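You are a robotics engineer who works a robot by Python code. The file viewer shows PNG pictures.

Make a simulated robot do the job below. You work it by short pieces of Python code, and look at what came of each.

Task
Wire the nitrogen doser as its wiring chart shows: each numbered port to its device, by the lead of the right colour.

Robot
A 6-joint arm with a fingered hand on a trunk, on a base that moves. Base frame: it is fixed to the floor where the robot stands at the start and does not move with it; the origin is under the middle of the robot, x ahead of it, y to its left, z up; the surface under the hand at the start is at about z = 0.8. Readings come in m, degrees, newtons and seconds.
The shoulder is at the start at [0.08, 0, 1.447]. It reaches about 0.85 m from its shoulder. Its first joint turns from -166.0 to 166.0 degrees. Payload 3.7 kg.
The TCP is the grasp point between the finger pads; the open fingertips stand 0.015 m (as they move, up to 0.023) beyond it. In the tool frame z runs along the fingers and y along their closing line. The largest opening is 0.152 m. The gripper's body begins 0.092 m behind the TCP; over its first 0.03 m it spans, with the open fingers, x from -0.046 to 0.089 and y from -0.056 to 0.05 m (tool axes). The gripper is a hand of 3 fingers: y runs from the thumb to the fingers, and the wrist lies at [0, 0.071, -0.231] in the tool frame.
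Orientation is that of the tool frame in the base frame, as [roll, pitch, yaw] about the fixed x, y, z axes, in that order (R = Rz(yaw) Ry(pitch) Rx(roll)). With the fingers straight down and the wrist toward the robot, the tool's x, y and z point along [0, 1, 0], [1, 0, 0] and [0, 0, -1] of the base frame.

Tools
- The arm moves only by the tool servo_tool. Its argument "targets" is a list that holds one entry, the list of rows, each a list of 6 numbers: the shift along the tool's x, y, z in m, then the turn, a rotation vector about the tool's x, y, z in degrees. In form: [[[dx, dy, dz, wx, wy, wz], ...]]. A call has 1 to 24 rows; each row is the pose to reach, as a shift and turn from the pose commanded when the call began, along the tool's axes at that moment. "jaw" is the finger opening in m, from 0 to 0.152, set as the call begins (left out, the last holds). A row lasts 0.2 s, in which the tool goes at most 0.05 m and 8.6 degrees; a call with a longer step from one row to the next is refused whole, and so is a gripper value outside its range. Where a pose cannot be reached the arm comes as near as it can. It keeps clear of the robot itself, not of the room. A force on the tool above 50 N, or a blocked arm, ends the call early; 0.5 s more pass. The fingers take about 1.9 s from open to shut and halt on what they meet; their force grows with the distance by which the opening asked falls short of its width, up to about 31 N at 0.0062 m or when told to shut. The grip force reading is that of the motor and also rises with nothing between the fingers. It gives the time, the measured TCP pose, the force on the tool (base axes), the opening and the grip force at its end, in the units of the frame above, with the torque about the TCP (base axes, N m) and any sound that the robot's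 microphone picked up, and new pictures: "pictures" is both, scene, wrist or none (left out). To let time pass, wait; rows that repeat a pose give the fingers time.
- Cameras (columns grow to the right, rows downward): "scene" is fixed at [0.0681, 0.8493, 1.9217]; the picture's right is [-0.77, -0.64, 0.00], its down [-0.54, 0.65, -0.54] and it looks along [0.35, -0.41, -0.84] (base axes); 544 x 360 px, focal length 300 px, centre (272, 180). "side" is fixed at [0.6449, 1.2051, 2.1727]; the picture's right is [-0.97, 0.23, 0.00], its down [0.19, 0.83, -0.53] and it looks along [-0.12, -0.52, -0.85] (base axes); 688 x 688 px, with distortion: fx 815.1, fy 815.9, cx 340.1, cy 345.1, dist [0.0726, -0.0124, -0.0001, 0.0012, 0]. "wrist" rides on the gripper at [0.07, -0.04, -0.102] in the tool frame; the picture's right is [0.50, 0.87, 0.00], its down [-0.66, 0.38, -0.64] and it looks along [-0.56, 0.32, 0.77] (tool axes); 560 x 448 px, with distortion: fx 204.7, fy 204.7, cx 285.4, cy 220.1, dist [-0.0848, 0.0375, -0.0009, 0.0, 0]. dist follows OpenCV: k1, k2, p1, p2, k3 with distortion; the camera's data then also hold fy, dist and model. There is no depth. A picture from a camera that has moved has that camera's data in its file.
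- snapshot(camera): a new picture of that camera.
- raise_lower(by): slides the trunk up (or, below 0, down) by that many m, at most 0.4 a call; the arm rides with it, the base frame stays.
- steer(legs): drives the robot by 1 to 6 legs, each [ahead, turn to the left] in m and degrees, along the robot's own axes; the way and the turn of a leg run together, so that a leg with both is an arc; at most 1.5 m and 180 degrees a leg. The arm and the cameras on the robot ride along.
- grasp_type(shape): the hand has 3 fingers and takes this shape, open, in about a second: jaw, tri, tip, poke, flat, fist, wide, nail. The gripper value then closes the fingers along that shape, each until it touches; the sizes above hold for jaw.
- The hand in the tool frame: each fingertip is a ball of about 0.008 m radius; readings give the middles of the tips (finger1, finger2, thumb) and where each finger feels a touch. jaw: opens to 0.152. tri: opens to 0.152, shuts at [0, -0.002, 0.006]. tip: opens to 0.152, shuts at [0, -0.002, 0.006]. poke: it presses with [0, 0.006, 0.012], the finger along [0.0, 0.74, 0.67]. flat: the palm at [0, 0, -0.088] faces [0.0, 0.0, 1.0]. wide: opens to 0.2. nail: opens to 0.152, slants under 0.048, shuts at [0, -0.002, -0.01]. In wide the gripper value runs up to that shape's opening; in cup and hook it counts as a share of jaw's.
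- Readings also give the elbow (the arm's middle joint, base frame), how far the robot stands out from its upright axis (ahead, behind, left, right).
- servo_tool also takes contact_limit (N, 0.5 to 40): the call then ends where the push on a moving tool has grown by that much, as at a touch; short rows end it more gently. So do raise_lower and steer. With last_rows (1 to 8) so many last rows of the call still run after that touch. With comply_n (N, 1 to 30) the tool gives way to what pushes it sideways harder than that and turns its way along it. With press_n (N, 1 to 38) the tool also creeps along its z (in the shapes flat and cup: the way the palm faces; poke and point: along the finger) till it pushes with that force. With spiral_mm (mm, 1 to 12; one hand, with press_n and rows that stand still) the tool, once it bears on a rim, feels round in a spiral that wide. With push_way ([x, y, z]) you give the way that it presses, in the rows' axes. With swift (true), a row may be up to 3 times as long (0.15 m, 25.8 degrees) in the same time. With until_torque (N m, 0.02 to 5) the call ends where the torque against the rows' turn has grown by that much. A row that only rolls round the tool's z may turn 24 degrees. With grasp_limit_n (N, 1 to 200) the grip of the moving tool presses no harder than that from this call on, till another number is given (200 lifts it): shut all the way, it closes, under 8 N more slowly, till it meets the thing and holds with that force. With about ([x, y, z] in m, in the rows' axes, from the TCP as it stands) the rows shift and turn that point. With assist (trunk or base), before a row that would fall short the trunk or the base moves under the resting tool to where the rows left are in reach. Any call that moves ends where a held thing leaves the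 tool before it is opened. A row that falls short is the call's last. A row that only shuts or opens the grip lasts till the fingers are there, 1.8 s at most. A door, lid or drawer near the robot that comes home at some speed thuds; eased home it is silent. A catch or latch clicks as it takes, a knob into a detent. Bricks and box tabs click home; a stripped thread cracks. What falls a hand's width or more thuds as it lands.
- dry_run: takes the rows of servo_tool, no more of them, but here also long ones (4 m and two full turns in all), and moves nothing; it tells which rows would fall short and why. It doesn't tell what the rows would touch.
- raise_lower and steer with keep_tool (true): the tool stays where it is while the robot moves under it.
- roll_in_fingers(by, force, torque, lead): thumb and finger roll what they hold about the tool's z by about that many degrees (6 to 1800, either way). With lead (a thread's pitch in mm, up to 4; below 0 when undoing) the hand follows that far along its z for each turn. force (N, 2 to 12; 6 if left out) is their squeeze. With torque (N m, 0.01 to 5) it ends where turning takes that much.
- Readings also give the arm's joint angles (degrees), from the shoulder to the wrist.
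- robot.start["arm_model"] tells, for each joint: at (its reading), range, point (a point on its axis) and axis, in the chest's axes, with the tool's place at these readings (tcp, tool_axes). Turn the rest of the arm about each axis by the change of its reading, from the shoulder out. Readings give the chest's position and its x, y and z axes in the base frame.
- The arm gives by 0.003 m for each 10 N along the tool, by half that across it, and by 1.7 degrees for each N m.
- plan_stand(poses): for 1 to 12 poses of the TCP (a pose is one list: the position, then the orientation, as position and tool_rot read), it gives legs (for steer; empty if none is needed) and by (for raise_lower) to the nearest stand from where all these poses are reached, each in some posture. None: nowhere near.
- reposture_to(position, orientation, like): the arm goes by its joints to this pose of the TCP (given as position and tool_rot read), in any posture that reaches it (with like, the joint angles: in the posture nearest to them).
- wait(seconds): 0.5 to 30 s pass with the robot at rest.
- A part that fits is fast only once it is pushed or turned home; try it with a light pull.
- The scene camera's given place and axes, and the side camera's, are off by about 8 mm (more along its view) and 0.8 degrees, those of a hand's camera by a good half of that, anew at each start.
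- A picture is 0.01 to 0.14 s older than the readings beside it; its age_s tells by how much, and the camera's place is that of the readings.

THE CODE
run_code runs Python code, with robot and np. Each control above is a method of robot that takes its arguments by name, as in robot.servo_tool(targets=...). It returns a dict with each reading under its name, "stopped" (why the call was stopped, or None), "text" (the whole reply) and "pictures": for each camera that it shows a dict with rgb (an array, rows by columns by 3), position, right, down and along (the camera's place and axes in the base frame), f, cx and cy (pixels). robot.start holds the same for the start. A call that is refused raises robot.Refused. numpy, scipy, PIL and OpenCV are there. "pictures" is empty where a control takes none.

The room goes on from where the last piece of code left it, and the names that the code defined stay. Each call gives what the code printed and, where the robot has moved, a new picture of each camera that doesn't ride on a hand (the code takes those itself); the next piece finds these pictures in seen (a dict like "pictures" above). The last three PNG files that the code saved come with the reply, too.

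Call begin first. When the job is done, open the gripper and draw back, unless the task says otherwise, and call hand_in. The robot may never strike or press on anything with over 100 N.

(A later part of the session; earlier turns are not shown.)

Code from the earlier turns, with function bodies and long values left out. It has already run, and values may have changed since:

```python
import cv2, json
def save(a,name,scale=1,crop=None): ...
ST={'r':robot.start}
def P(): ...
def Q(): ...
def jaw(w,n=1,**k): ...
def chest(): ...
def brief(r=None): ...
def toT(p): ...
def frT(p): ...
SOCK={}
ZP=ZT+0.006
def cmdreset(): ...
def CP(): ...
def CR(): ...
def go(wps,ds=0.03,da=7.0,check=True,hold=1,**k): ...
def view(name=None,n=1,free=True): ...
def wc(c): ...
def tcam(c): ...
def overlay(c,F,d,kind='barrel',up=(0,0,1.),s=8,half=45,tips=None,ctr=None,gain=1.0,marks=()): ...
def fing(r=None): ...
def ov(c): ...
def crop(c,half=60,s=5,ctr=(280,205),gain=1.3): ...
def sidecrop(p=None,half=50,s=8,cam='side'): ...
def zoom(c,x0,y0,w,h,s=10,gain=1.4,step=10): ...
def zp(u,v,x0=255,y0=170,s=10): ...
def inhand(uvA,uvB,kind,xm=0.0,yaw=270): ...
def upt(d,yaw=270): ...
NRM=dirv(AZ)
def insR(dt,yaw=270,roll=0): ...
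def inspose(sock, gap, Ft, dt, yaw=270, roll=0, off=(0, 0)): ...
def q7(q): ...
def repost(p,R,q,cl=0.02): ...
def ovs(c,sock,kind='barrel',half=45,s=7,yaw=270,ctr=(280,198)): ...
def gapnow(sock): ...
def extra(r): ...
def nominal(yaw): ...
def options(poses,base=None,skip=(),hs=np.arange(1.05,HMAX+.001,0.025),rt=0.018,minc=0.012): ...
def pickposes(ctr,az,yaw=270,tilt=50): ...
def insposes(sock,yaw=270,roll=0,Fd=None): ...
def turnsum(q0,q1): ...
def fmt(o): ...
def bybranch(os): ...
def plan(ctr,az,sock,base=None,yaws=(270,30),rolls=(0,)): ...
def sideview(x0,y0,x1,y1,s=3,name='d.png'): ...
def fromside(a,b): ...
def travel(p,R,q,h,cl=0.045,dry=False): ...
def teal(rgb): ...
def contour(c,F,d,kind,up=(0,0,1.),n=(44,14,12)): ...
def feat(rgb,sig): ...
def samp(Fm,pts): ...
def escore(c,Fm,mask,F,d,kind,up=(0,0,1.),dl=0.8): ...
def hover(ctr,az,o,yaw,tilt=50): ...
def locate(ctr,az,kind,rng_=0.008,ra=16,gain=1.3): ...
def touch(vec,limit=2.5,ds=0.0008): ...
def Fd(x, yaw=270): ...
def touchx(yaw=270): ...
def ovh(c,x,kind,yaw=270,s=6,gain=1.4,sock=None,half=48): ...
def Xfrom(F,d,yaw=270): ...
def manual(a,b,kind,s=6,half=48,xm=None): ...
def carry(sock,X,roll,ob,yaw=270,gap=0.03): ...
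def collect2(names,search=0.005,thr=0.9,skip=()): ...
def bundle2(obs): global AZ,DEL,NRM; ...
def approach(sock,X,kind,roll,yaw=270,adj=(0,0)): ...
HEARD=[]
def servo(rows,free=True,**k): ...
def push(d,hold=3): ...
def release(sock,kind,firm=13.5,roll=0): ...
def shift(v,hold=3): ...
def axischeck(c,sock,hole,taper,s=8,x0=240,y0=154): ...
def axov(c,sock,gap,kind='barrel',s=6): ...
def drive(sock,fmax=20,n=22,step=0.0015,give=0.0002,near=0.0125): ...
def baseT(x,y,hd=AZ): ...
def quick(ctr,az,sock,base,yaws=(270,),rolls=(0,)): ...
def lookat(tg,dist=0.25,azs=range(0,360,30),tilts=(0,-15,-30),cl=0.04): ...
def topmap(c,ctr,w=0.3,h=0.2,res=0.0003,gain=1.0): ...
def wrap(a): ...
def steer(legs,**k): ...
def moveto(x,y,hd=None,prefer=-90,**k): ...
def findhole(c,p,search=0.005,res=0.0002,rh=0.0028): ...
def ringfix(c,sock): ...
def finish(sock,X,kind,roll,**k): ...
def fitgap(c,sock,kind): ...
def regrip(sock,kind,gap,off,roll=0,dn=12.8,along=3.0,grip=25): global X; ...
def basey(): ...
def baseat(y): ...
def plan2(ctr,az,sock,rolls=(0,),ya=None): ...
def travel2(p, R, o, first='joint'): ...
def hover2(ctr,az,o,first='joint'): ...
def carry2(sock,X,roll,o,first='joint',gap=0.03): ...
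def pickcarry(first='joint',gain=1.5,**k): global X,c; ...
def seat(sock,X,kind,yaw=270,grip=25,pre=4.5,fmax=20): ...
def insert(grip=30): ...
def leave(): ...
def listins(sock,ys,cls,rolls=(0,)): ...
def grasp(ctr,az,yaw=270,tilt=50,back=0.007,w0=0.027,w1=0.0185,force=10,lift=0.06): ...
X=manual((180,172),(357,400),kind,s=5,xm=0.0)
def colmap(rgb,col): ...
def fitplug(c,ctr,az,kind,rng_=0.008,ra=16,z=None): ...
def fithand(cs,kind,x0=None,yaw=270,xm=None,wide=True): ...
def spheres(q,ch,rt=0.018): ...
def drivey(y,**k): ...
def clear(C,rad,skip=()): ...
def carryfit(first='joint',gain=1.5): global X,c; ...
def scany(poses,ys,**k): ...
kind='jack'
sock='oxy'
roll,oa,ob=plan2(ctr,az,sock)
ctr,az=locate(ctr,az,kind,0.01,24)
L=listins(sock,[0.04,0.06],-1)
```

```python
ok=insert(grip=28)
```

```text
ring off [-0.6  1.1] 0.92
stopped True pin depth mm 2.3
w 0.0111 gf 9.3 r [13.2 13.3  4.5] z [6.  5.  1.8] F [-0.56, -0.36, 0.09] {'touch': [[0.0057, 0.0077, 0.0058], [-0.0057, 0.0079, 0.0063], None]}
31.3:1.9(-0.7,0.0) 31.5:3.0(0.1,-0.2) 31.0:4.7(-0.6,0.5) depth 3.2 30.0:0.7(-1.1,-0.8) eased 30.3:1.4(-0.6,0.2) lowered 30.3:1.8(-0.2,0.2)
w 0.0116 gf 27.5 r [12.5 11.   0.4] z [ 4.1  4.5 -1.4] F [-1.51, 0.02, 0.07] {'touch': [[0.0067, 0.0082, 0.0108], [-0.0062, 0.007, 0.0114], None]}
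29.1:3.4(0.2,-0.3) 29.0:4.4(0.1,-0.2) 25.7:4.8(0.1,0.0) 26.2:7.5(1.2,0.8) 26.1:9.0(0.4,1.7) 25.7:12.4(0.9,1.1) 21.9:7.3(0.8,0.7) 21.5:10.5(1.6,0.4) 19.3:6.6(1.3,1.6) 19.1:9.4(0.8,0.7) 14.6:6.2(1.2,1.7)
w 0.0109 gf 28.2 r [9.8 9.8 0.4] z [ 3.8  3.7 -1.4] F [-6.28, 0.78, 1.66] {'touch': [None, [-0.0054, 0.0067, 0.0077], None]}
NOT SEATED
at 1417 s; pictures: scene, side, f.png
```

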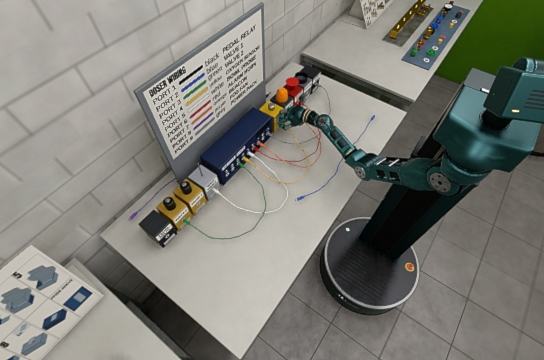

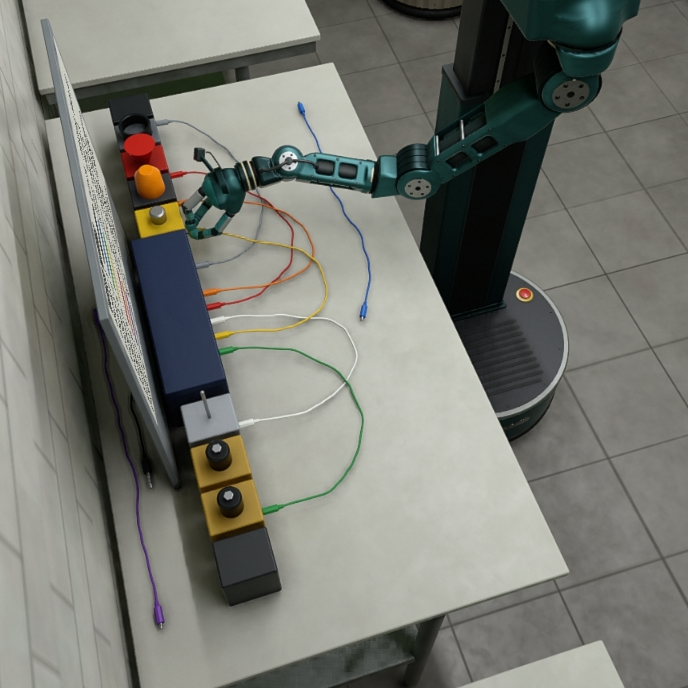

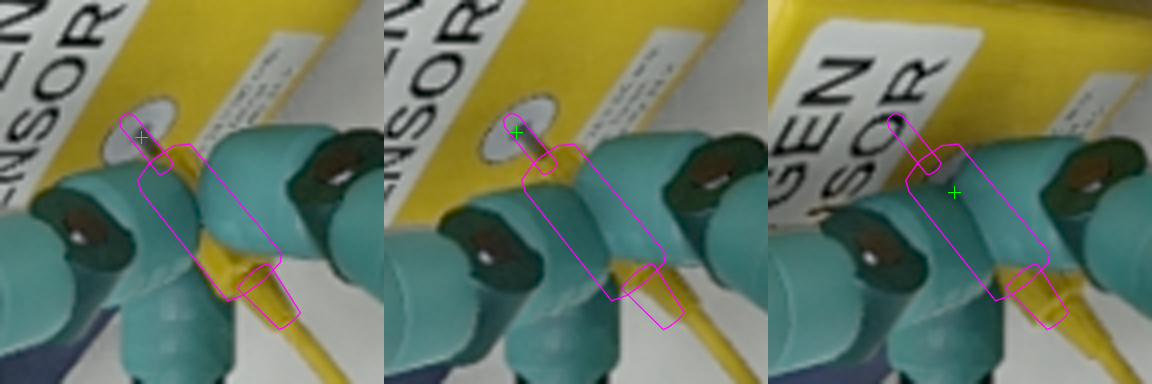

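```python
def letgo(sock,kind):
    F=toT(ST['r'].get('mean force',ST['r']['contact_force']))
    for i in range(6):
        if -F[0]<1.5: break
        F=push(-min(0.003,max(0.001,0.0004*-F[0])),2)
    jaw(0.0,4,free=False,grasp_limit_n=1.5);F=shift([0,0,0.0015]);print(F)
    xs=toT(SOCK[sock])[0];back=max(0.002,0.024-(xs-toT(P())[0]))
    F=push(-back,2);print(F)
    go([(CP()-NRM*0.004,CR())],ds=0.001,hold=4,free=False,jaw=0.017);fing()
    go([(CP()-NRM*0.012+[0,0,0.02],CR())],ds=0.003,free=False);cmdreset()
    go([(CP()-NRM*0.015+frT([0,0.028,0.003]),CR())],ds=0.01)
    c=view(None,2);g,y=fitgap(c,sock,kind)
    save(overlay(wc(c),SOCK[sock]-NRM*g+frT([0,y,0]),NRM,kind,half=45,s=6,gain=1.2,marks=[SOCK[sock]]),'t.png');return g,y
g,y=letgo(sock,kind)
```

```text
[-1.825   1.6931  1.04  ]
[1.4745 0.4369 1.76  ]
w 0.0177 gf 0.0 r [17.3 17.3 15.4] z [7.  6.4 5.1] F [0.11, -0.15, -0.01] {}
gap fit [ 0.889   0.005  -0.0005]
at 1434 s; pictures: scene, side, t.png
```

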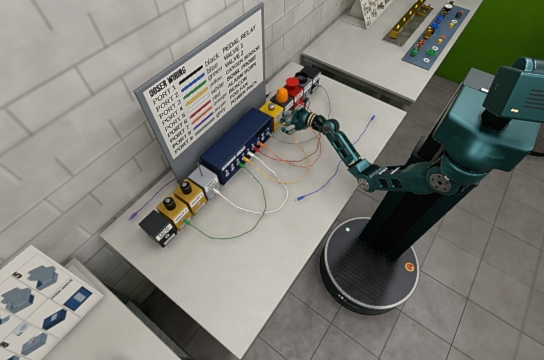

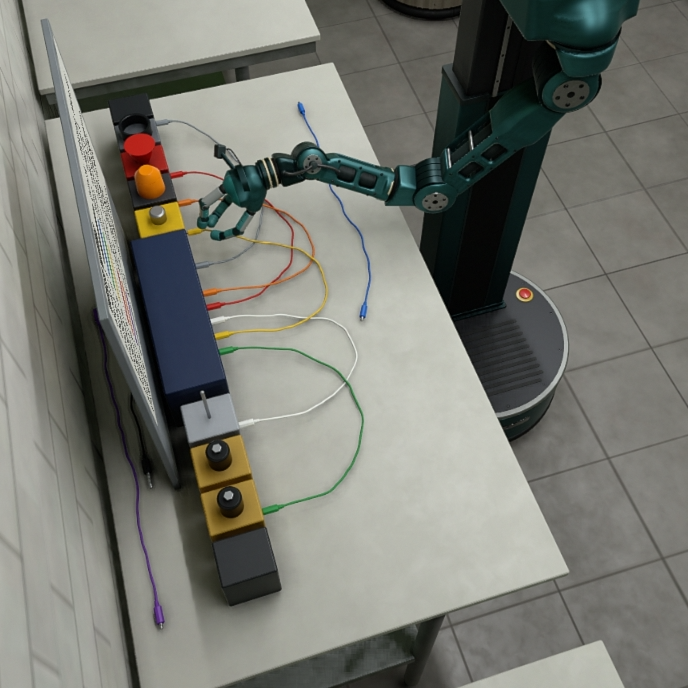

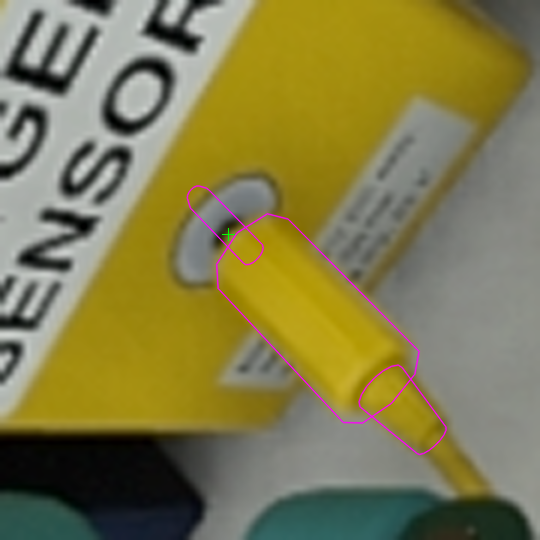

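```python
def redo(gap,y,dn=12.3):
    im=regrip(sock,kind,gap,(y,0),dn=dn,grip=28);HEARD.clear();ok=drive(sock,23,near=0.015);print('SNAP' if ok else 'NOT SEATED')
    save(np.hstack([im,cv2.resize(release(sock,kind),(384,384)) if ok else ovh(view(None,1,False),X,kind,270,4,1.4,sock)]),'f.png');return ok
ok=redo(0.0047,0.0)
```

```text
w 0.0193 gf 0.0 r [17.8 17.3 17.3] z [6.1 6.4 5.9] F [-0.5, -0.7, 0.2] {}
w 0.0151 gf 4.1 r [14.4 13.7 11.8] z [5.1 6.5 2.9] F [-0.22, 0.42, -0.52] {'touch': [[0.0065, 0.0088, 0.0055], [-0.0057, 0.0069, 0.0061], None]}
w 0.0134 gf 28.2 r [11.5 12.   1.6] z [ 4.   3.4 -2.5] F [1.1, 0.5, 0.03] {'touch': [[0.005, 0.0072, 0.0076], [-0.0055, 0.0084, 0.009], None]}
  >> ['heard: snap']
25.7:2.1(1.4,0.0) 26.2:6.2(1.2,0.0) 25.8:8.9(1.6,-0.3) 25.2:11.1(1.2,1.5) 23.1:10.2(1.8,-0.2) 21.3:10.0(2.0,0.3) snap 20.9:10.7(0.4,1.2) 20.8:12.0(1.1,0.2)
w 0.0134 gf 27.9 r [11.5 12.   1.6] z [ 4.   3.4 -2.5] F [-12.01, 0.21, 0.19] {'touch': [[0.0053, 0.0068, 0.0069], [-0.0046, 0.0084, 0.0091], None]}
SNAP
20.9:15.3 unloaded [ 0.7 -0.8  0.3] back 3 [0.8 0.9 1.5]
w 0.0164 gf 0.1 r [16.1 18.1 15.1] z [6.2 5.8 6.2] F [-0.03, -0.16, 0.09] {}
at 1467 s; pictures: scene, side, f.png
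```

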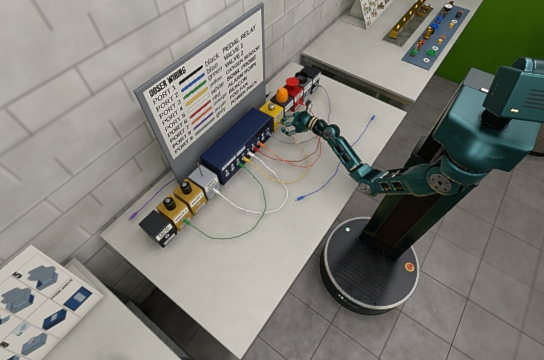

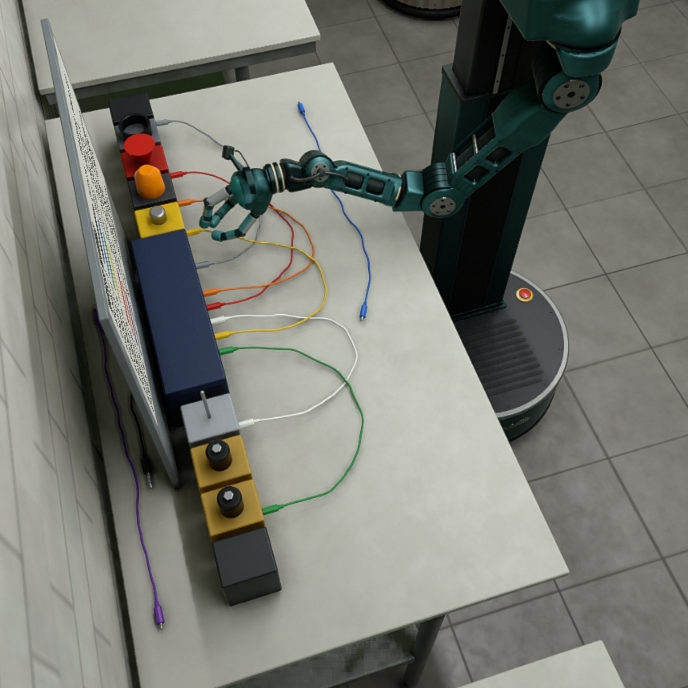

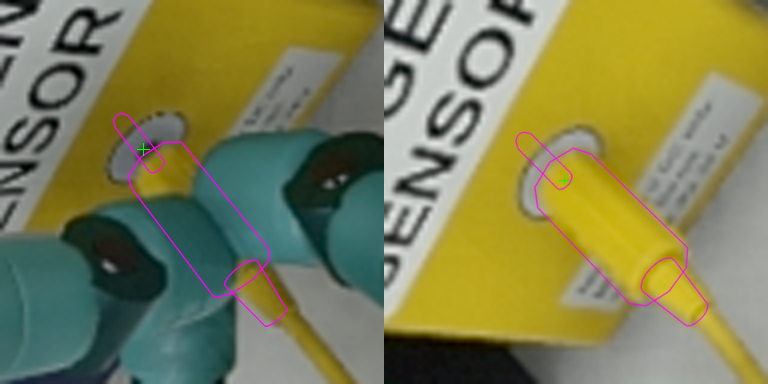

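```python
COL='blue';ST['sv']=(0,0,1);ctr,az=fromside((301,108),(299,101));az=-88;kind='barrel';sock='2';print(ctr)
roll,oa,ob=plan2(ctr,az,sock)
leave();hover2(ctr,az,oa);brief()
ctr,az=locate(ctr,az,kind,0.01,24)
```

```text
[ 0.3831 -0.3236  0.8065]
35 roll 0 | y=-0.08 h=1.300 m=35 cl=0.054 q=[103, 14, 86, -88, -80, -100] | y=0.00 h=1.200 m=20 cl=0.062 q=[58, 32, 83, -55, -41, -131] | turn 93
34 roll 0 | y=-0.08 h=1.300 m=35 cl=0.054 q=[103, 14, 86, -88, -80, -100] | y=-0.05 h=1.150 m=19 cl=0.059 q=[53, 39, 79, -56, -47, -133] | turn 93
base T [ 0.    -0.085] 93.9
p [0.38, -0.277, 0.8518] rot [-130.0, 0.0, -178.0] F [-0.2, 0.5, -0.2] w 0.0293 gf 0.1 q [102.0, 14.0, 77.0, -90.0, -80.0, -91.0] ch [0.006, -0.081, 1.3, 93.951] stop None
plug [ 0.3828 -0.3249  0.8065] -86.2 score 2.02 moved [-0.3 -1.3  0. ]
at 1478 s; pictures: scene, side, t.png
```

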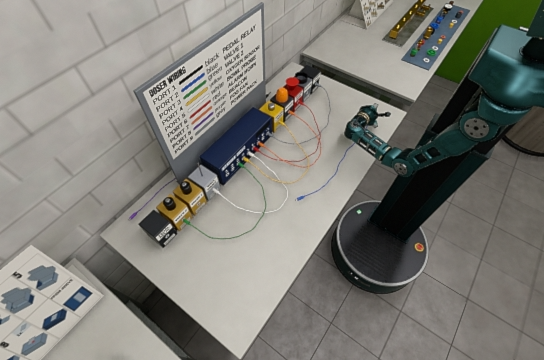

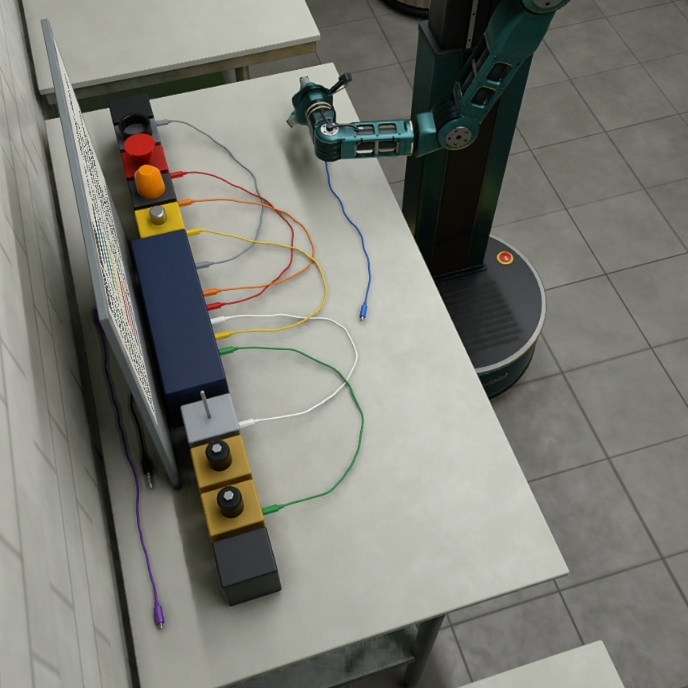

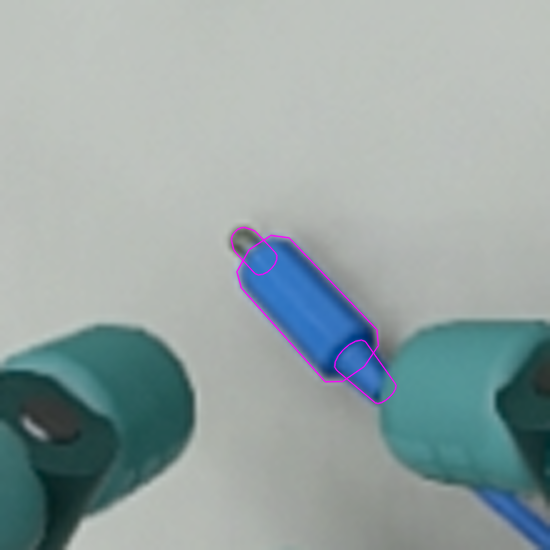

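```python
pickcarry(gain=1.9)
```

```text
w 0.0136 gf 9.8 r [13.2 13.1  5.4] z [4.5 4.9 0.9] F [0.1, 0.01, -0.06] {'touch': [[0.0067, 0.0078, 0.0063], [-0.0058, 0.0079, 0.0058], None]}
touches True 0.8215 True 0.8198 nominal 0.8186 asked 0.007
w 0.0137 gf 10.5 r [13.2 13.1  5.4] z [4.5 4.9 0.9] F [0.09, -0.11, 0.19] {'touch': [[0.0058, 0.008, 0.0062], [-0.006, 0.0075, 0.0063], None]}
inhand lat,along,down,tilt,yaw [-0.1  1.2 14.  43.1  2.5] score 1.36 xm -0.1
base T [-0.     0.003] 93.9
w 0.0136 gf 10.0 r [13.2 13.1  5.4] z [4.5 4.9 0.9] F [0.1, 0.2, -0.4] {'touch': [[0.0064, 0.0078, 0.0068], [-0.0052, 0.0073, 0.0061], None]}
w 0.0136 gf 10.3 r [13.2 13.1  5.4] z [4.5 4.9 0.9] F [-0.16, 0.12, -0.12] {'touch': [[0.0063, 0.0076, 0.0065], [-0.0051, 0.007, 0.0061], None]}
p [0.6331, 0.3797, 0.8616] rot [-137.1, -0.1, -83.5] F [-0.7, -0.1, 0.3] w 0.0136 gf 10.3 q [62.0, 40.0, 62.0, -54.0, -32.0, -127.0] ch [-0.0, 0.004, 1.2, 93.939] stop None
ring off [-0.1 -0.1] 0.98
inhand lat,along,down,tilt,yaw [ 0.2  1.6 14.  41.4  2.5] score 1.3 xm 0.4
at 1517 s; pictures: scene, side, t.png
```

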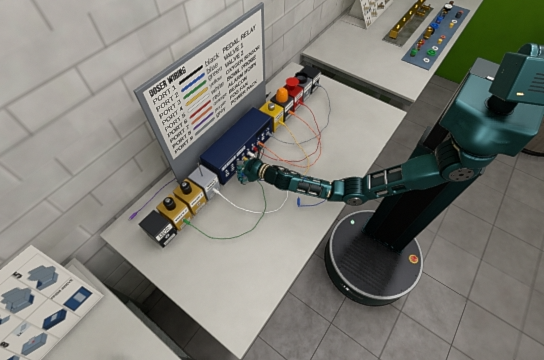

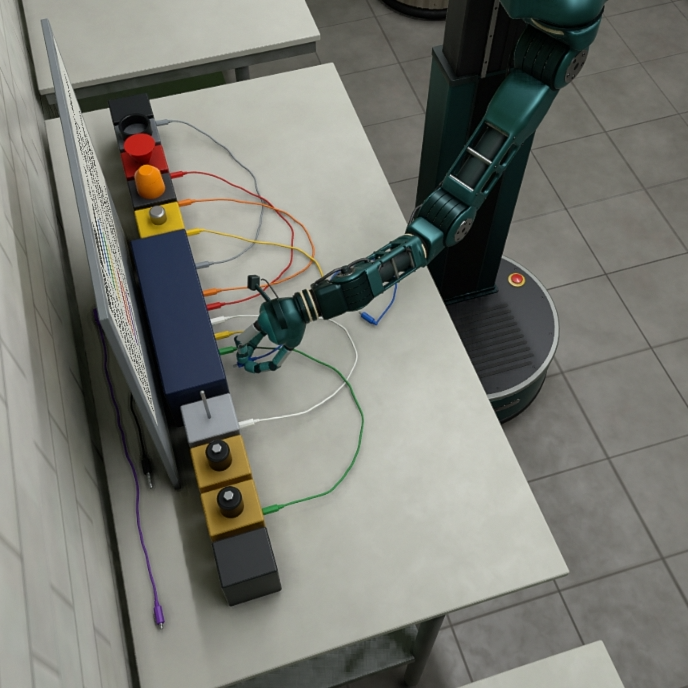

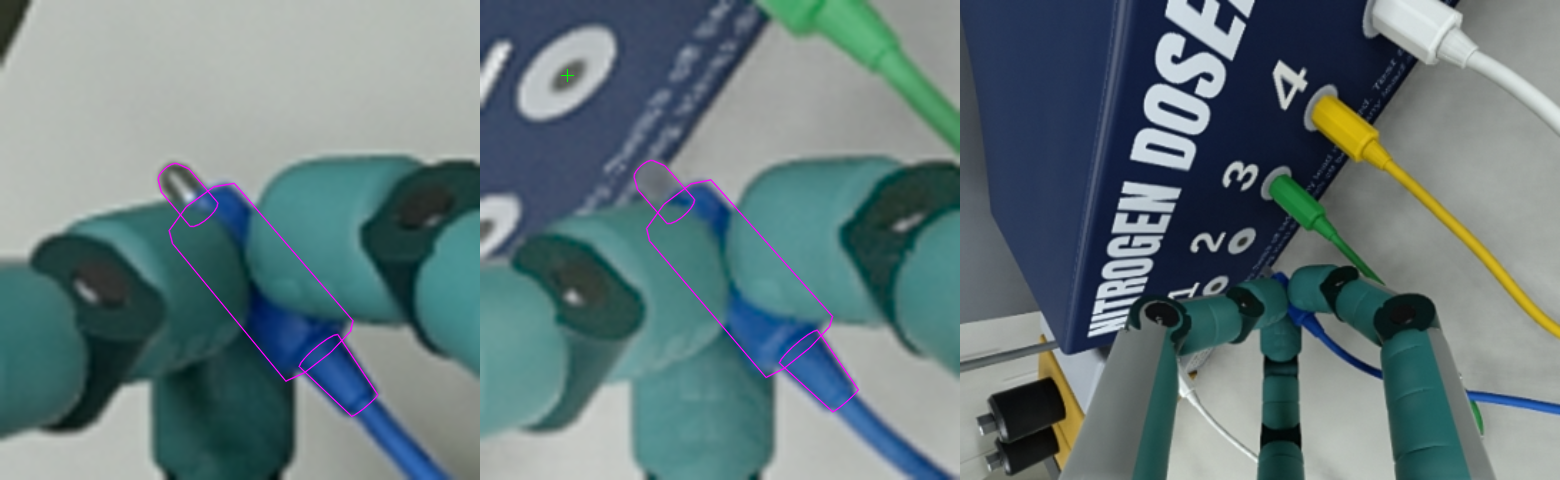

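```python
ok=insert(grip=28)
print(ok)
```

```text
ring off [ 0.5 -0.7] 0.98
stopped True pin depth mm -0.4
w 0.0137 gf 9.6 r [13.2 13.1  5.4] z [4.5 4.9 0.9] F [-1.41, -0.32, 0.03] {'touch': [[0.0063, 0.0078, 0.0061], [-0.005, 0.0079, 0.0057], None]}
27.0:1.4(-0.4,0.6) 27.0:1.1(-0.7,0.3) 25.8:2.2(-0.3,-0.0) 25.5:3.0(-0.9,0.3) 25.1:4.2(-0.9,0.3) 24.6:4.9(0.1,0.7) depth 4.0 25.0:2.0(-0.4,0.5) eased 24.7:1.0(-0.2,0.3)
w 0.0123 gf 28.4 r [12.2 11.3  0.5] z [ 5.1  4.2 -1.7] F [-0.93, -0.34, -0.3] {'touch': [[0.0061, 0.008, 0.011], [-0.0054, 0.007, 0.0101], None]}
  >> ['heard: snap']
24.6:4.1(-0.8,-1.0) 22.6:6.4(-1.1,-1.1) 22.7:9.7(-1.7,-0.7) 21.3:10.5(-1.3,-0.9) 21.4:13.4(-1.3,-1.0) 21.3:13.3(-1.3,-0.5) 17.4:11.4(-1.5,0.0) snap 17.1:12.3(-1.3,0.4) 17.0:15.9(-1.9,0.3)
w 0.0128 gf 28.2 r [11.9 11.8  0.5] z [ 4.   3.6 -1.7] F [-15.71, -3.05, 0.26] {'touch': [[0.0052, 0.0077, 0.0092], [-0.0045, 0.0072, 0.008], [0.0001, -0.0498, -0.0338]]}
SNAP
unloaded [1.3 1.5 0.2] back 7 [1.4 0.8 1. ]
w 0.0169 gf 0.0 r [16.1 16.4 16.6] z [5.5 6.  6.2] F [-0.19, -0.35, 0.26] {}
True
at 1570 s; pictures: scene, side, f.png
```

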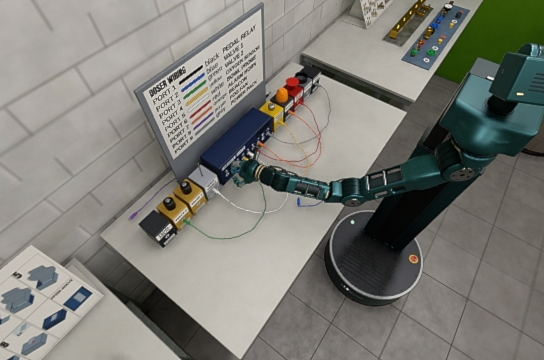

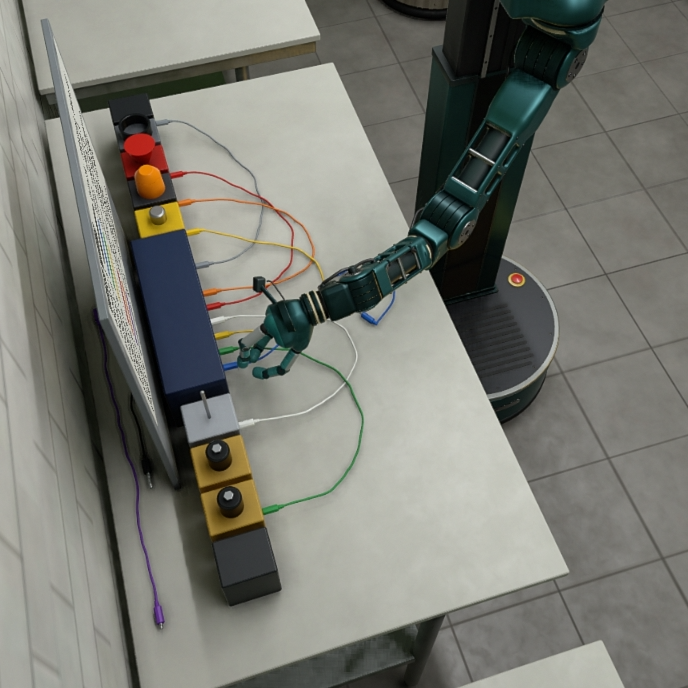

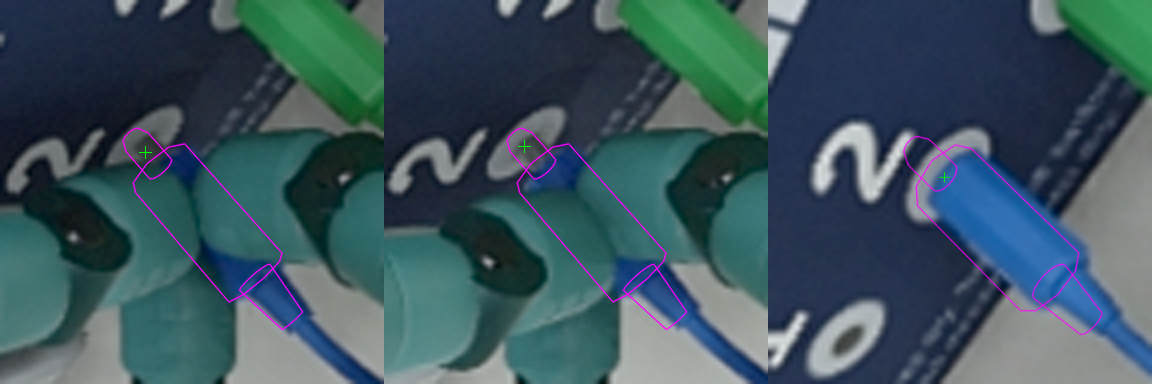

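```python
from PIL import Image
im=Image.fromarray(seen['side']['rgb']).crop((320,270,420,350)).resize((1000,800),Image.BICUBIC); im.save('t.png')
```

```text
save (a, name, scale=1, crop=None)
least_squares (fun, x0, jac='2-point', bounds=(-inf, inf), method='trf', ftol=1e-08, xtol=1e-08, gtol=1e-08, x_scale=None, loss='linear', f_scale=1.0, diff_step=None, tr_solver=None, tr_options=None, jac_sparsity=None, max_nfev=None, verbose=0, args=(), kwargs=None, callback=None, workers=None)
Kd (c)
camR (c)
ray (c, uv)
proj (c, P)
onplane (c, uv, val, ax=2)
tri (obs)
sc (u, v)
sd (u, v)
rodr (a, t)
fk (q, full=False)
ik (p, R, q0, iters=60, lim=True)
Rz (d)
Ry (d)
Rx (d)
Rrpy (r)
rpy (R)
down (yaw)
allik (p, R, chest=(0, 0, 1.4468, 0), n=24)
upd (r)
P ()
RR ()
Q ()
servo (rows, free=True, **k)
jaw (w, n=1, **k)
snap (c='wrist')
toolcam (c, p=None, R=None)
chest ()
interp (p0, R0, p1, R1, ds=0.03, da=7.0)
path (wps, ds=0.03, da=7.0, start=None)
follow (poses, q=None, ch=None)
margin (q)
torows (poses, p0, R0)
go (wps, ds=0.03, da=7.0, check=True, hold=1, **k)
brief (r=None)
tilted (az, tilt, yaw)
toT (p)
frT (p)
handspheres (rt=0.018)
spheres (q, ch, rt=0.018)
clear (C, rad, skip=())
minclear (qs, ch=None, rt=None, skip=())
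wfk (q, ch=None)
wik (p, R, q=None, ch=None)
goj (q1, cl=0.02, final=None, **k)
gop (p, R, cl=0.02, **k)
view (name=None, n=1, free=True)
show (c, name='w.png', s=2.5, rot=True)
seedik (p, R, ch)
qscore (q)
scanh (poses, base=None, hs=array([1.05 , 1.075, 1.1  , 1.125, 1.15 , 1.175, 1.2  , 1.225, 1.25 , 1.275, 1.3  , 1.325, 1.35 , 1.375, 1.4  , 1.425, 1.45 , 1.475]))
trunk (h, keep=False)
grid (ims, n=3)
cal (c, d=None)
rect (c, org, ex, ey, w, h, res)
rotuv (u, v, s=2.5)
planeT (c, uv, x)
ringtpl (res, ro=0.009, ri=0.0035, R=0.0115)
findring (c, p, search=0.012, res=0.0003)
collect (names, search, thr=0.8)
bundle (obs, fixdel=False)
lookpose (target, az, dist, tilt=-25, yaw=150)
settle (n=2, **k)
top (c, ctr, size=0.08, res=0.0002, z=None, gridmm=10, az=0)
px (u, v, s=2.5)
f (d)
sidecam (c=None)
TCAL ()
cam2tool (c)
wcam (c, p, R)
cmdreset ()
fuse (p, R, sp, sr)
CP ()
CR ()
wc (c)
tcam (c)
_trunk (h, keep=False)
gripose (ctr, az, tilt=50, yaw=270, back=0.008, r=0.0162, lift=0.0)
jclear (q0, q1, ch=None)
plugparts (F, d, kind='barrel', up=(0, 0, 1.0))
overlay (c, F, d, kind='barrel', up=(0, 0, 1.0), s=8, half=45, tips=None, ctr=None, gain=1.0, marks=())
dirv (az)
tipsw (c)
fing (r=None)
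ov (c)
crop (c, half=60, s=5, ctr=(280, 205), gain=1.3)
sidecrop (p=None, half=50, s=8, cam='side')
zoom (c, x0, y0, w, h, s=10, gain=1.4, step=10)
zp (u, v, x0=255, y0=170, s=10)
inhand (uvA, uvB, kind, xm=0.0, yaw=270)
upt (d, yaw=270)
insR (dt, yaw=270, roll=0)
inspose (sock, gap, Ft, dt, yaw=270, roll=0, off=(0, 0))
q7 (q)
repost (p, R, q, cl=0.02)
ovs (c, sock, kind='barrel', half=45, s=7, yaw=270, ctr=(280, 198))
gapnow (sock)
extra (r)
nominal (yaw)
options (poses, base=None, skip=(), hs=array([1.05 , 1.075, 1.1  , 1.125, 1.15 , 1.175, 1.2  , 1.225, 1.25 , 1.275, 1.3  , 1.325, 1.35 , 1.375, 1.4  , 1.425, 1.45 , 1.475]), rt=0.018, minc=0.012)
pickposes (ctr, az, yaw=270, tilt=50)
insposes (sock, yaw=270, roll=0, Fd=None)
turnsum (q0, q1)
fmt (o)
bybranch (os)
plan (ctr, az, sock, base=None, yaws=(270, 30), rolls=(0,))
sideview (x0, y0, x1, y1, s=3, name='d.png')
fromside (a, b)
travel (p, R, q, h, cl=0.045, dry=False)
teal (rgb)
map_coordinates (input, coordinates, output=None, order=3, mode='constant', cval=0.0, prefilter=True)
minimize (fun, x0, args=(), method=None, jac=None, hess=None, hessp=None, bounds=None, constraints=(), tol=None, callback=None, options=None)
contour (c, F, d, kind, up=(0, 0, 1.0), n=(44, 14, 12))
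feat (rgb, sig)
samp (Fm, pts)
escore (c, Fm, mask, F, d, kind, up=(0, 0, 1.0), dl=0.8)
fitplug (c, ctr, az, kind, rng_=0.008, ra=16, z=None)
hover (ctr, az, o, yaw, tilt=50)
locate (ctr, az, kind, rng_=0.008, ra=16, gain=1.3)
touch (vec, limit=2.5, ds=0.0008)
grasp (ctr, az, yaw=270, tilt=50, back=0.007, w0=0.027, w1=0.0185, force=10, lift=0.06)
Fd (x, yaw=270)
touchx (yaw=270)
fithand (cs, kind, x0=None, yaw=270, xm=None, wide=True)
ovh (c, x, kind, yaw=270, s=6, gain=1.4, sock=None, half=48)
Xfrom (F, d, yaw=270)
manual (a, b, kind, s=6, half=48, xm=None)
carry (sock, X, roll, ob, yaw=270, gap=0.03)
collect2 (names, search=0.005, thr=0.9, skip=())
bundle2 (obs)
ringfix (c, sock)
approach (sock, X, kind, roll, yaw=270, adj=(0, 0))
_servo (rows, free=True, **k)
push (d, hold=3)
seat (sock, X, kind, yaw=270, grip=25, pre=4.5, fmax=20)
release (sock, kind, firm=13.5, roll=0)
shift (v, hold=3)
axischeck (c, sock, hole, taper, s=8, x0=240, y0=154)
axov (c, sock, gap, kind='barrel', s=6)
drive (sock, fmax=20, n=22, step=0.0015, give=0.0002, near=0.0125)
baseT (x, y, hd=4.05)
quick (ctr, az, sock, base, yaws=(270,), rolls=(0,))
lookat (tg, dist=0.25, azs=range(0, 360, 30), tilts=(0, -15, -30), cl=0.04)
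topmap (c, ctr, w=0.3, h=0.2, res=0.0003, gain=1.0)
wrap (a)
steer (legs, **k)
moveto (x, y, hd=None, prefer=-90, **k)
findhole (c, p, search=0.005, res=0.0002, rh=0.0028)
finish (sock, X, kind, roll, **k)
fitgap (c, sock, kind)
regrip (sock, kind, gap, off, roll=0, dn=12.8, along=3.0, grip=25)
basey ()
baseat (y)
scany (poses, ys, **k)
plan2 (ctr, az, sock, rolls=(0,), ya=None)
drivey (y, **k)
travel2 (p, R, o, first='joint')
hover2 (ctr, az, o, first='joint')
carry2 (sock, X, roll, o, first='joint', gap=0.03)
pickcarry (first='joint', gain=1.5, **k)
insert (grip=30)
listins (sock, ys, cls, rolls=(0,))
colmap (rgb, col)
_spheres (q, ch, rt=0.018)
_clear (C, rad, skip=())
carryfit (first='joint', gain=1.5)
letgo (sock, kind)
redo (gap, y, dn=12.3)
at 1570 s; pictures: t.png
```

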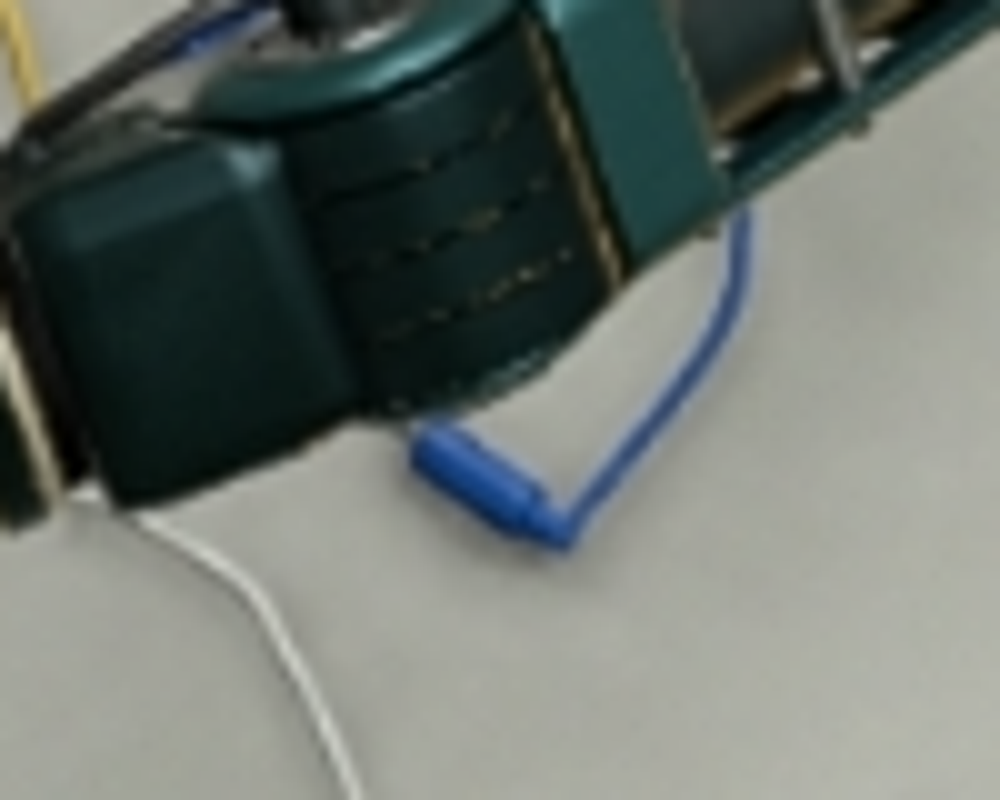

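```python
COL='blue'; ST['sv']=(0,0,1); ctr,az=fromside((367.5,317.5),(359.7,312.6)); print(ctr,az); kind='barrel'; sock='v1'
roll,oa,ob=plan2(ctr,az,sock)
print(basey(), chest(), Q())
```

```text
[0.3785 0.3065 0.8065] -51.019592806031895
39 roll 0 | y=0.21 h=1.200 m=21 cl=0.054 q=[50, 8, 116, -93, -94, -124] | y=0.21 h=1.200 m=20 cl=0.072 q=[57, 31, 83, -55, -42, -131] | turn 56
36 roll 0 | y=0.21 h=1.200 m=21 cl=0.054 q=[50, 8, 116, -93, -94, -124] | y=0.21 h=1.200 m=20 cl=0.072 q=[57, 31, 83, -55, -42, -132] | turn 56
0.002451380799481975 (0.0006, 0.0025, 1.2011, np.float64(93.93947001521896)) [  58.6   43.1   63.5  -50.8  -37.9 -131.1]
at 1570 s; pictures: none, as the robot has not moved
```

```python
leave(); hover2(ctr,az,oa); ctr,az=locate(ctr,az,kind,0.01,24)
```

```text
base T [-0.001  0.209] 94.1
plug [0.3764 0.3041 0.8065] -54.0 score 1.89 moved [-2.1 -2.4  0. ]
at 1578 s; pictures: scene, side, t.png
```

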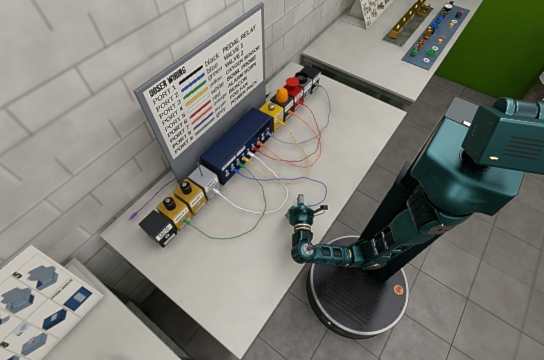

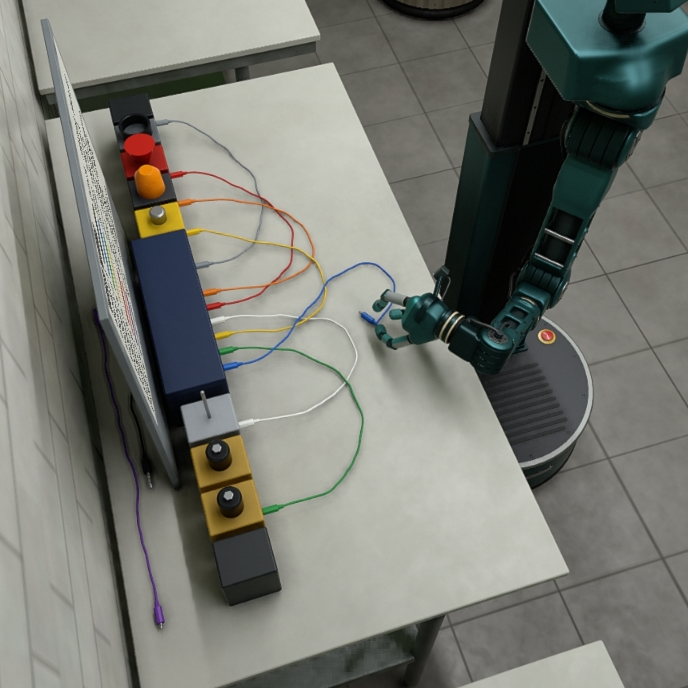

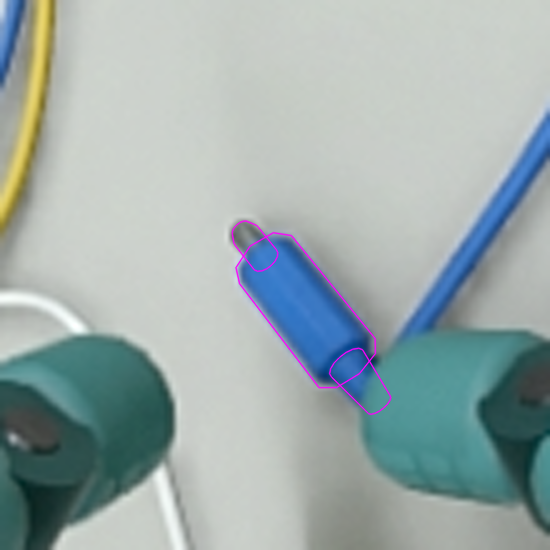

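```python
pickcarry(first='joint',gain=1.4,w0=0.024)
```

```text
w 0.0118 gf 10.0 r [10.9 10.8  4.9] z [4.8 5.3 1.8] F [0.01, -0.09, 0.35] {'touch': [[0.0047, 0.0083, 0.0074], [-0.0052, 0.0068, 0.0076], None]}
touches True 0.8203 True 0.8198 nominal 0.8186 asked 0.007
w 0.0118 gf 9.8 r [10.9 10.8  4.9] z [4.8 5.3 1.8] F [-0.11, -0.07, -0.25] {'touch': [[0.0051, 0.0086, 0.0084], [-0.0043, 0.0067, 0.008], None]}
inhand lat,along,down,tilt,yaw [ 0.4  0.1 15.  45.7  2.9] score 1.03 xm 0.3
w 0.0117 gf 10.0 r [10.9 10.8  4.9] z [4.8 5.3 1.8] F [0.0, 0.8, 0.4] {'touch': [[0.0053, 0.0073, 0.0084], [-0.0048, 0.0066, 0.0081], None]}
w 0.0117 gf 10.1 r [10.9 10.8  4.9] z [4.8 5.3 1.8] F [-0.01, 0.03, -0.2] {'touch': [[0.0053, 0.0082, 0.0076], [-0.0046, 0.007, 0.0084], None]}
p [0.619, 0.5904, 0.8646] rot [-134.2, -0.1, -83.2] F [-1.1, -0.1, -0.2] w 0.0117 gf 10.1 q [61.0, 39.0, 62.0, -61.0, -30.0, -121.0] ch [-0.014, 0.21, 1.2, 94.083] stop None
ring off [-0.1 -0.9] 0.97
inhand lat,along,down,tilt,yaw [ 0.3  0.7 15.3 44.6  2.7] score 1.06 xm 0.2
at 1603 s; pictures: scene, side, t.png
```

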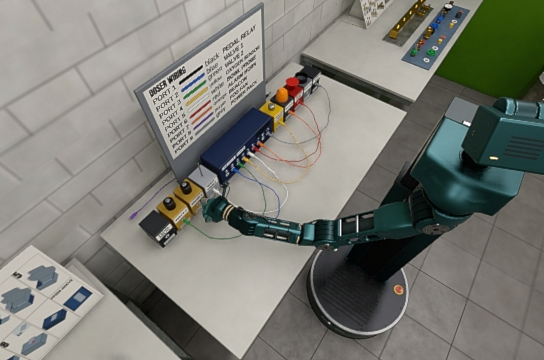

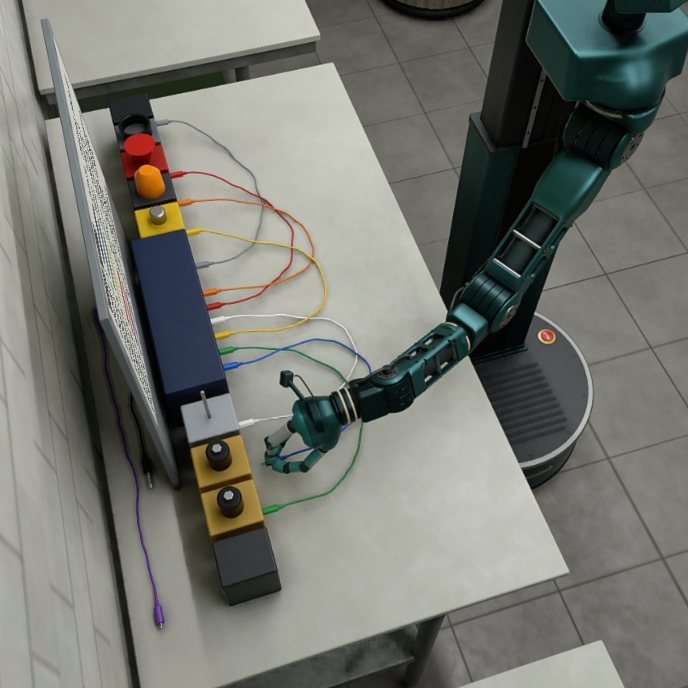

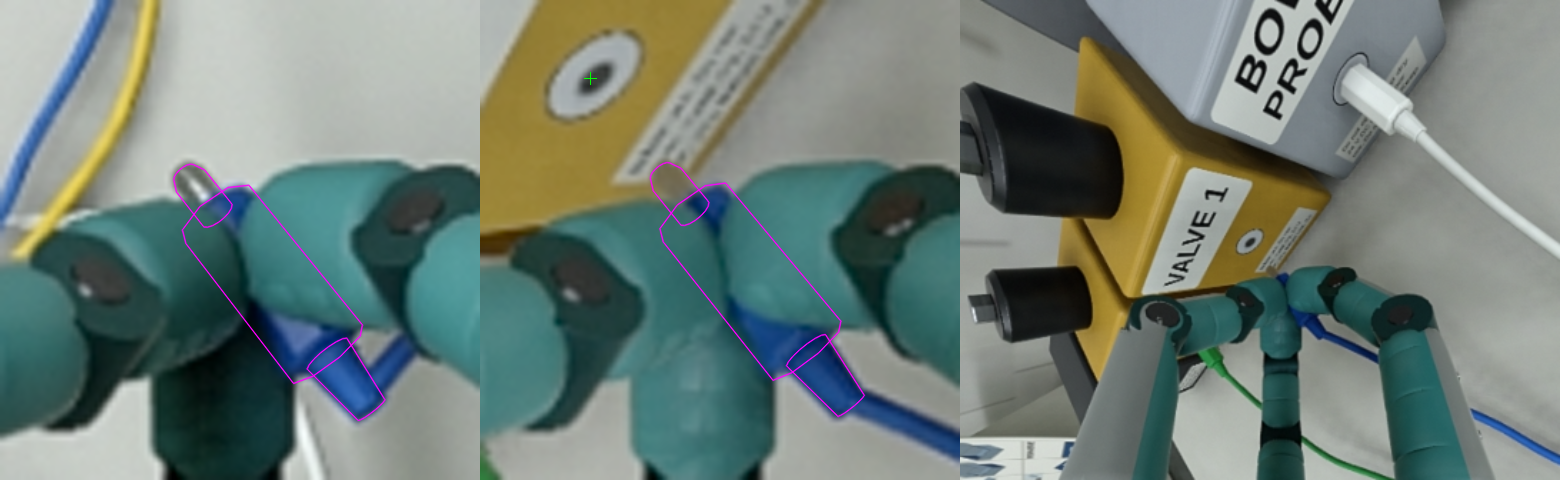

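```python
ok=insert(grip=28)
print(ok)
```

```text
ring off [-0.5 -1. ] 0.96
stopped True pin depth mm 0.8
w 0.0117 gf 10.0 r [10.9 10.8  4.9] z [4.8 5.3 1.8] F [-0.44, -0.13, -0.33] {'touch': [[0.0049, 0.0068, 0.0081], [-0.0051, 0.0062, 0.0077], None]}
26.5:3.0(-0.8,-0.5) 25.9:3.1(-0.3,-0.1) 25.2:4.6(-0.8,0.2) depth 3.3 25.3:1.1(0.1,0.3) eased 25.7:0.9(-0.1,0.1) lowered 26.0:0.6(-0.3,0.3)
w 0.0099 gf 28.1 r [11.1 11.5  1.8] z [ 5.   5.4 -2.6] F [-1.12, -0.06, -0.02] {'touch': [[0.0059, 0.0075, 0.0123], [-0.0048, 0.0067, 0.011], None]}
  >> ['heard: snap']
24.4:3.9(-0.3,-0.9) 25.0:7.3(-0.6,-1.1) 24.4:9.5(-1.1,-1.5) 23.5:9.8(-1.0,-1.1) 23.1:11.7(-1.1,-0.9) 21.6:14.6(-1.8,0.1) 21.9:18.0(-1.7,-0.5) 18.5:18.7(-2.0,0.7) 18.6:18.5(-1.6,-0.0) 18.5:18.4(-1.1,0.4) 16.7:18.9(-1.6,0.7) 12.1:14.7(-1.3,0.9) snap 12.0:15.0(-0.8,0.8) 11.9:18.4(-1.7,1.8)
w 0.0108 gf 28.1 r [11.1 10.7  1.8] z [ 5.   4.8 -2.6] F [-18.19, -3.02, 1.81] {'touch': [[0.0053, 0.0073, 0.0086], [-0.0052, 0.0063, 0.0075], [0.0003, -0.0405, -0.027]]}
SNAP
Traceback (most recent call last):
  File "code49", line 11, in release
    back=max(0.003,0.025-(xs-toT(P())[0]));F=push(-back,2);log.append(f'back {back*1e3:.0f} {F.round(1)}')
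                                             ~~~~^^^^^^^^^
  File "code48", line 7, in push
    r=servo([np.r_[v*k/n,0,0,0] for k in range(1,n+1)]+[np.r_[v,0,0,0]]*hold,free=False)
  File "code48", line 4, in servo
    r=_servo(rows,free,**k);HEARD.extend(l for l in r['text'].split('\n') if l.startswith('heard'));return r
  File "code32", line 2, in servo
    r=upd(robot.servo_tool(targets=[[list(map(float,x)) for x in rows]],**k))
          ~~~~~~~~~~~~~~~~^^^^^^^^^^^^^^^^^^^^^^^^^^^^^^^^^^^^^^^^^^^^^^^^^^
Refused: the rows must be a list of 1 to 24 entries
at 1646 s; pictures: scene, side
```

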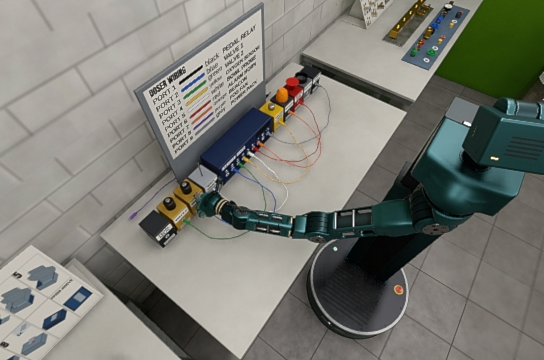

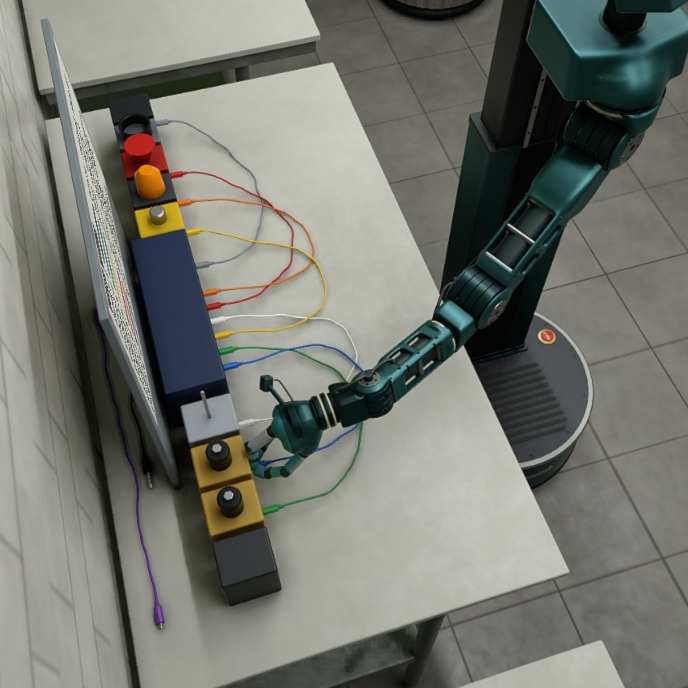

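```python
def push(d,hold=3): 
    n=min(24-hold,max(2,int(round(abs(d)/0.0005))));v=CR().T@NRM*d
    r=servo([np.r_[v*k/n,0,0,0] for k in range(1,n+1)]+[np.r_[v,0,0,0]]*hold,free=False)
    return toT(r.get('mean force',r['contact_force']))
fing();xs=toT(SOCK[sock])[0];print(xs-toT(P())[0])
back=max(0.003,0.025-(xs-toT(P())[0]))
for i in range(2):
    F=push(-back/2,2);print(F,xs-toT(P())[0])
go([(CP()-NRM*0.003,CR())],ds=0.001,hold=4,free=False,jaw=0.0165);fing()
go([(CP()-NRM*0.008+[0,0,0.02],CR())],ds=0.003,free=False);cmdreset()
go([(CP()-NRM*0.022+[0,0,0.008]+frT([0,0.03,0]),CR())],ds=0.01,check=False)
c=view('post'+sock,2);save(overlay(wc(c),SOCK[sock],NRM,kind,half=40,s=8,gain=1.3,marks=[SOCK[sock]]),'f.png');print(fitgap(c,sock,kind))
```

```text
w 0.0101 gf 6.2 r [11.1 11.3  4.1] z [5.  6.  0.7] F [-1.01, 2.05, 0.67] {'touch': [[0.0053, 0.007, 0.0068], [-0.0053, 0.0064, 0.0065], [0.0025, -0.0044, 0.0034]]}
0.012591746915269209
[0.4037 0.4626 1.7   ] 0.017686073875585295
[1.8425 1.1026 2.51  ] 0.022829839726053236
w 0.0164 gf 0.1 r [16.3 17.6 16.3] z [5.6 7.4 6. ] F [0.09, 0.09, -0.16] {}
gap fit [ 0.85    0.0022 -0.002 ]
(np.float64(0.0021999999999999997), np.float64(-0.002))
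at 1660 s; pictures: scene, side, f.png
```

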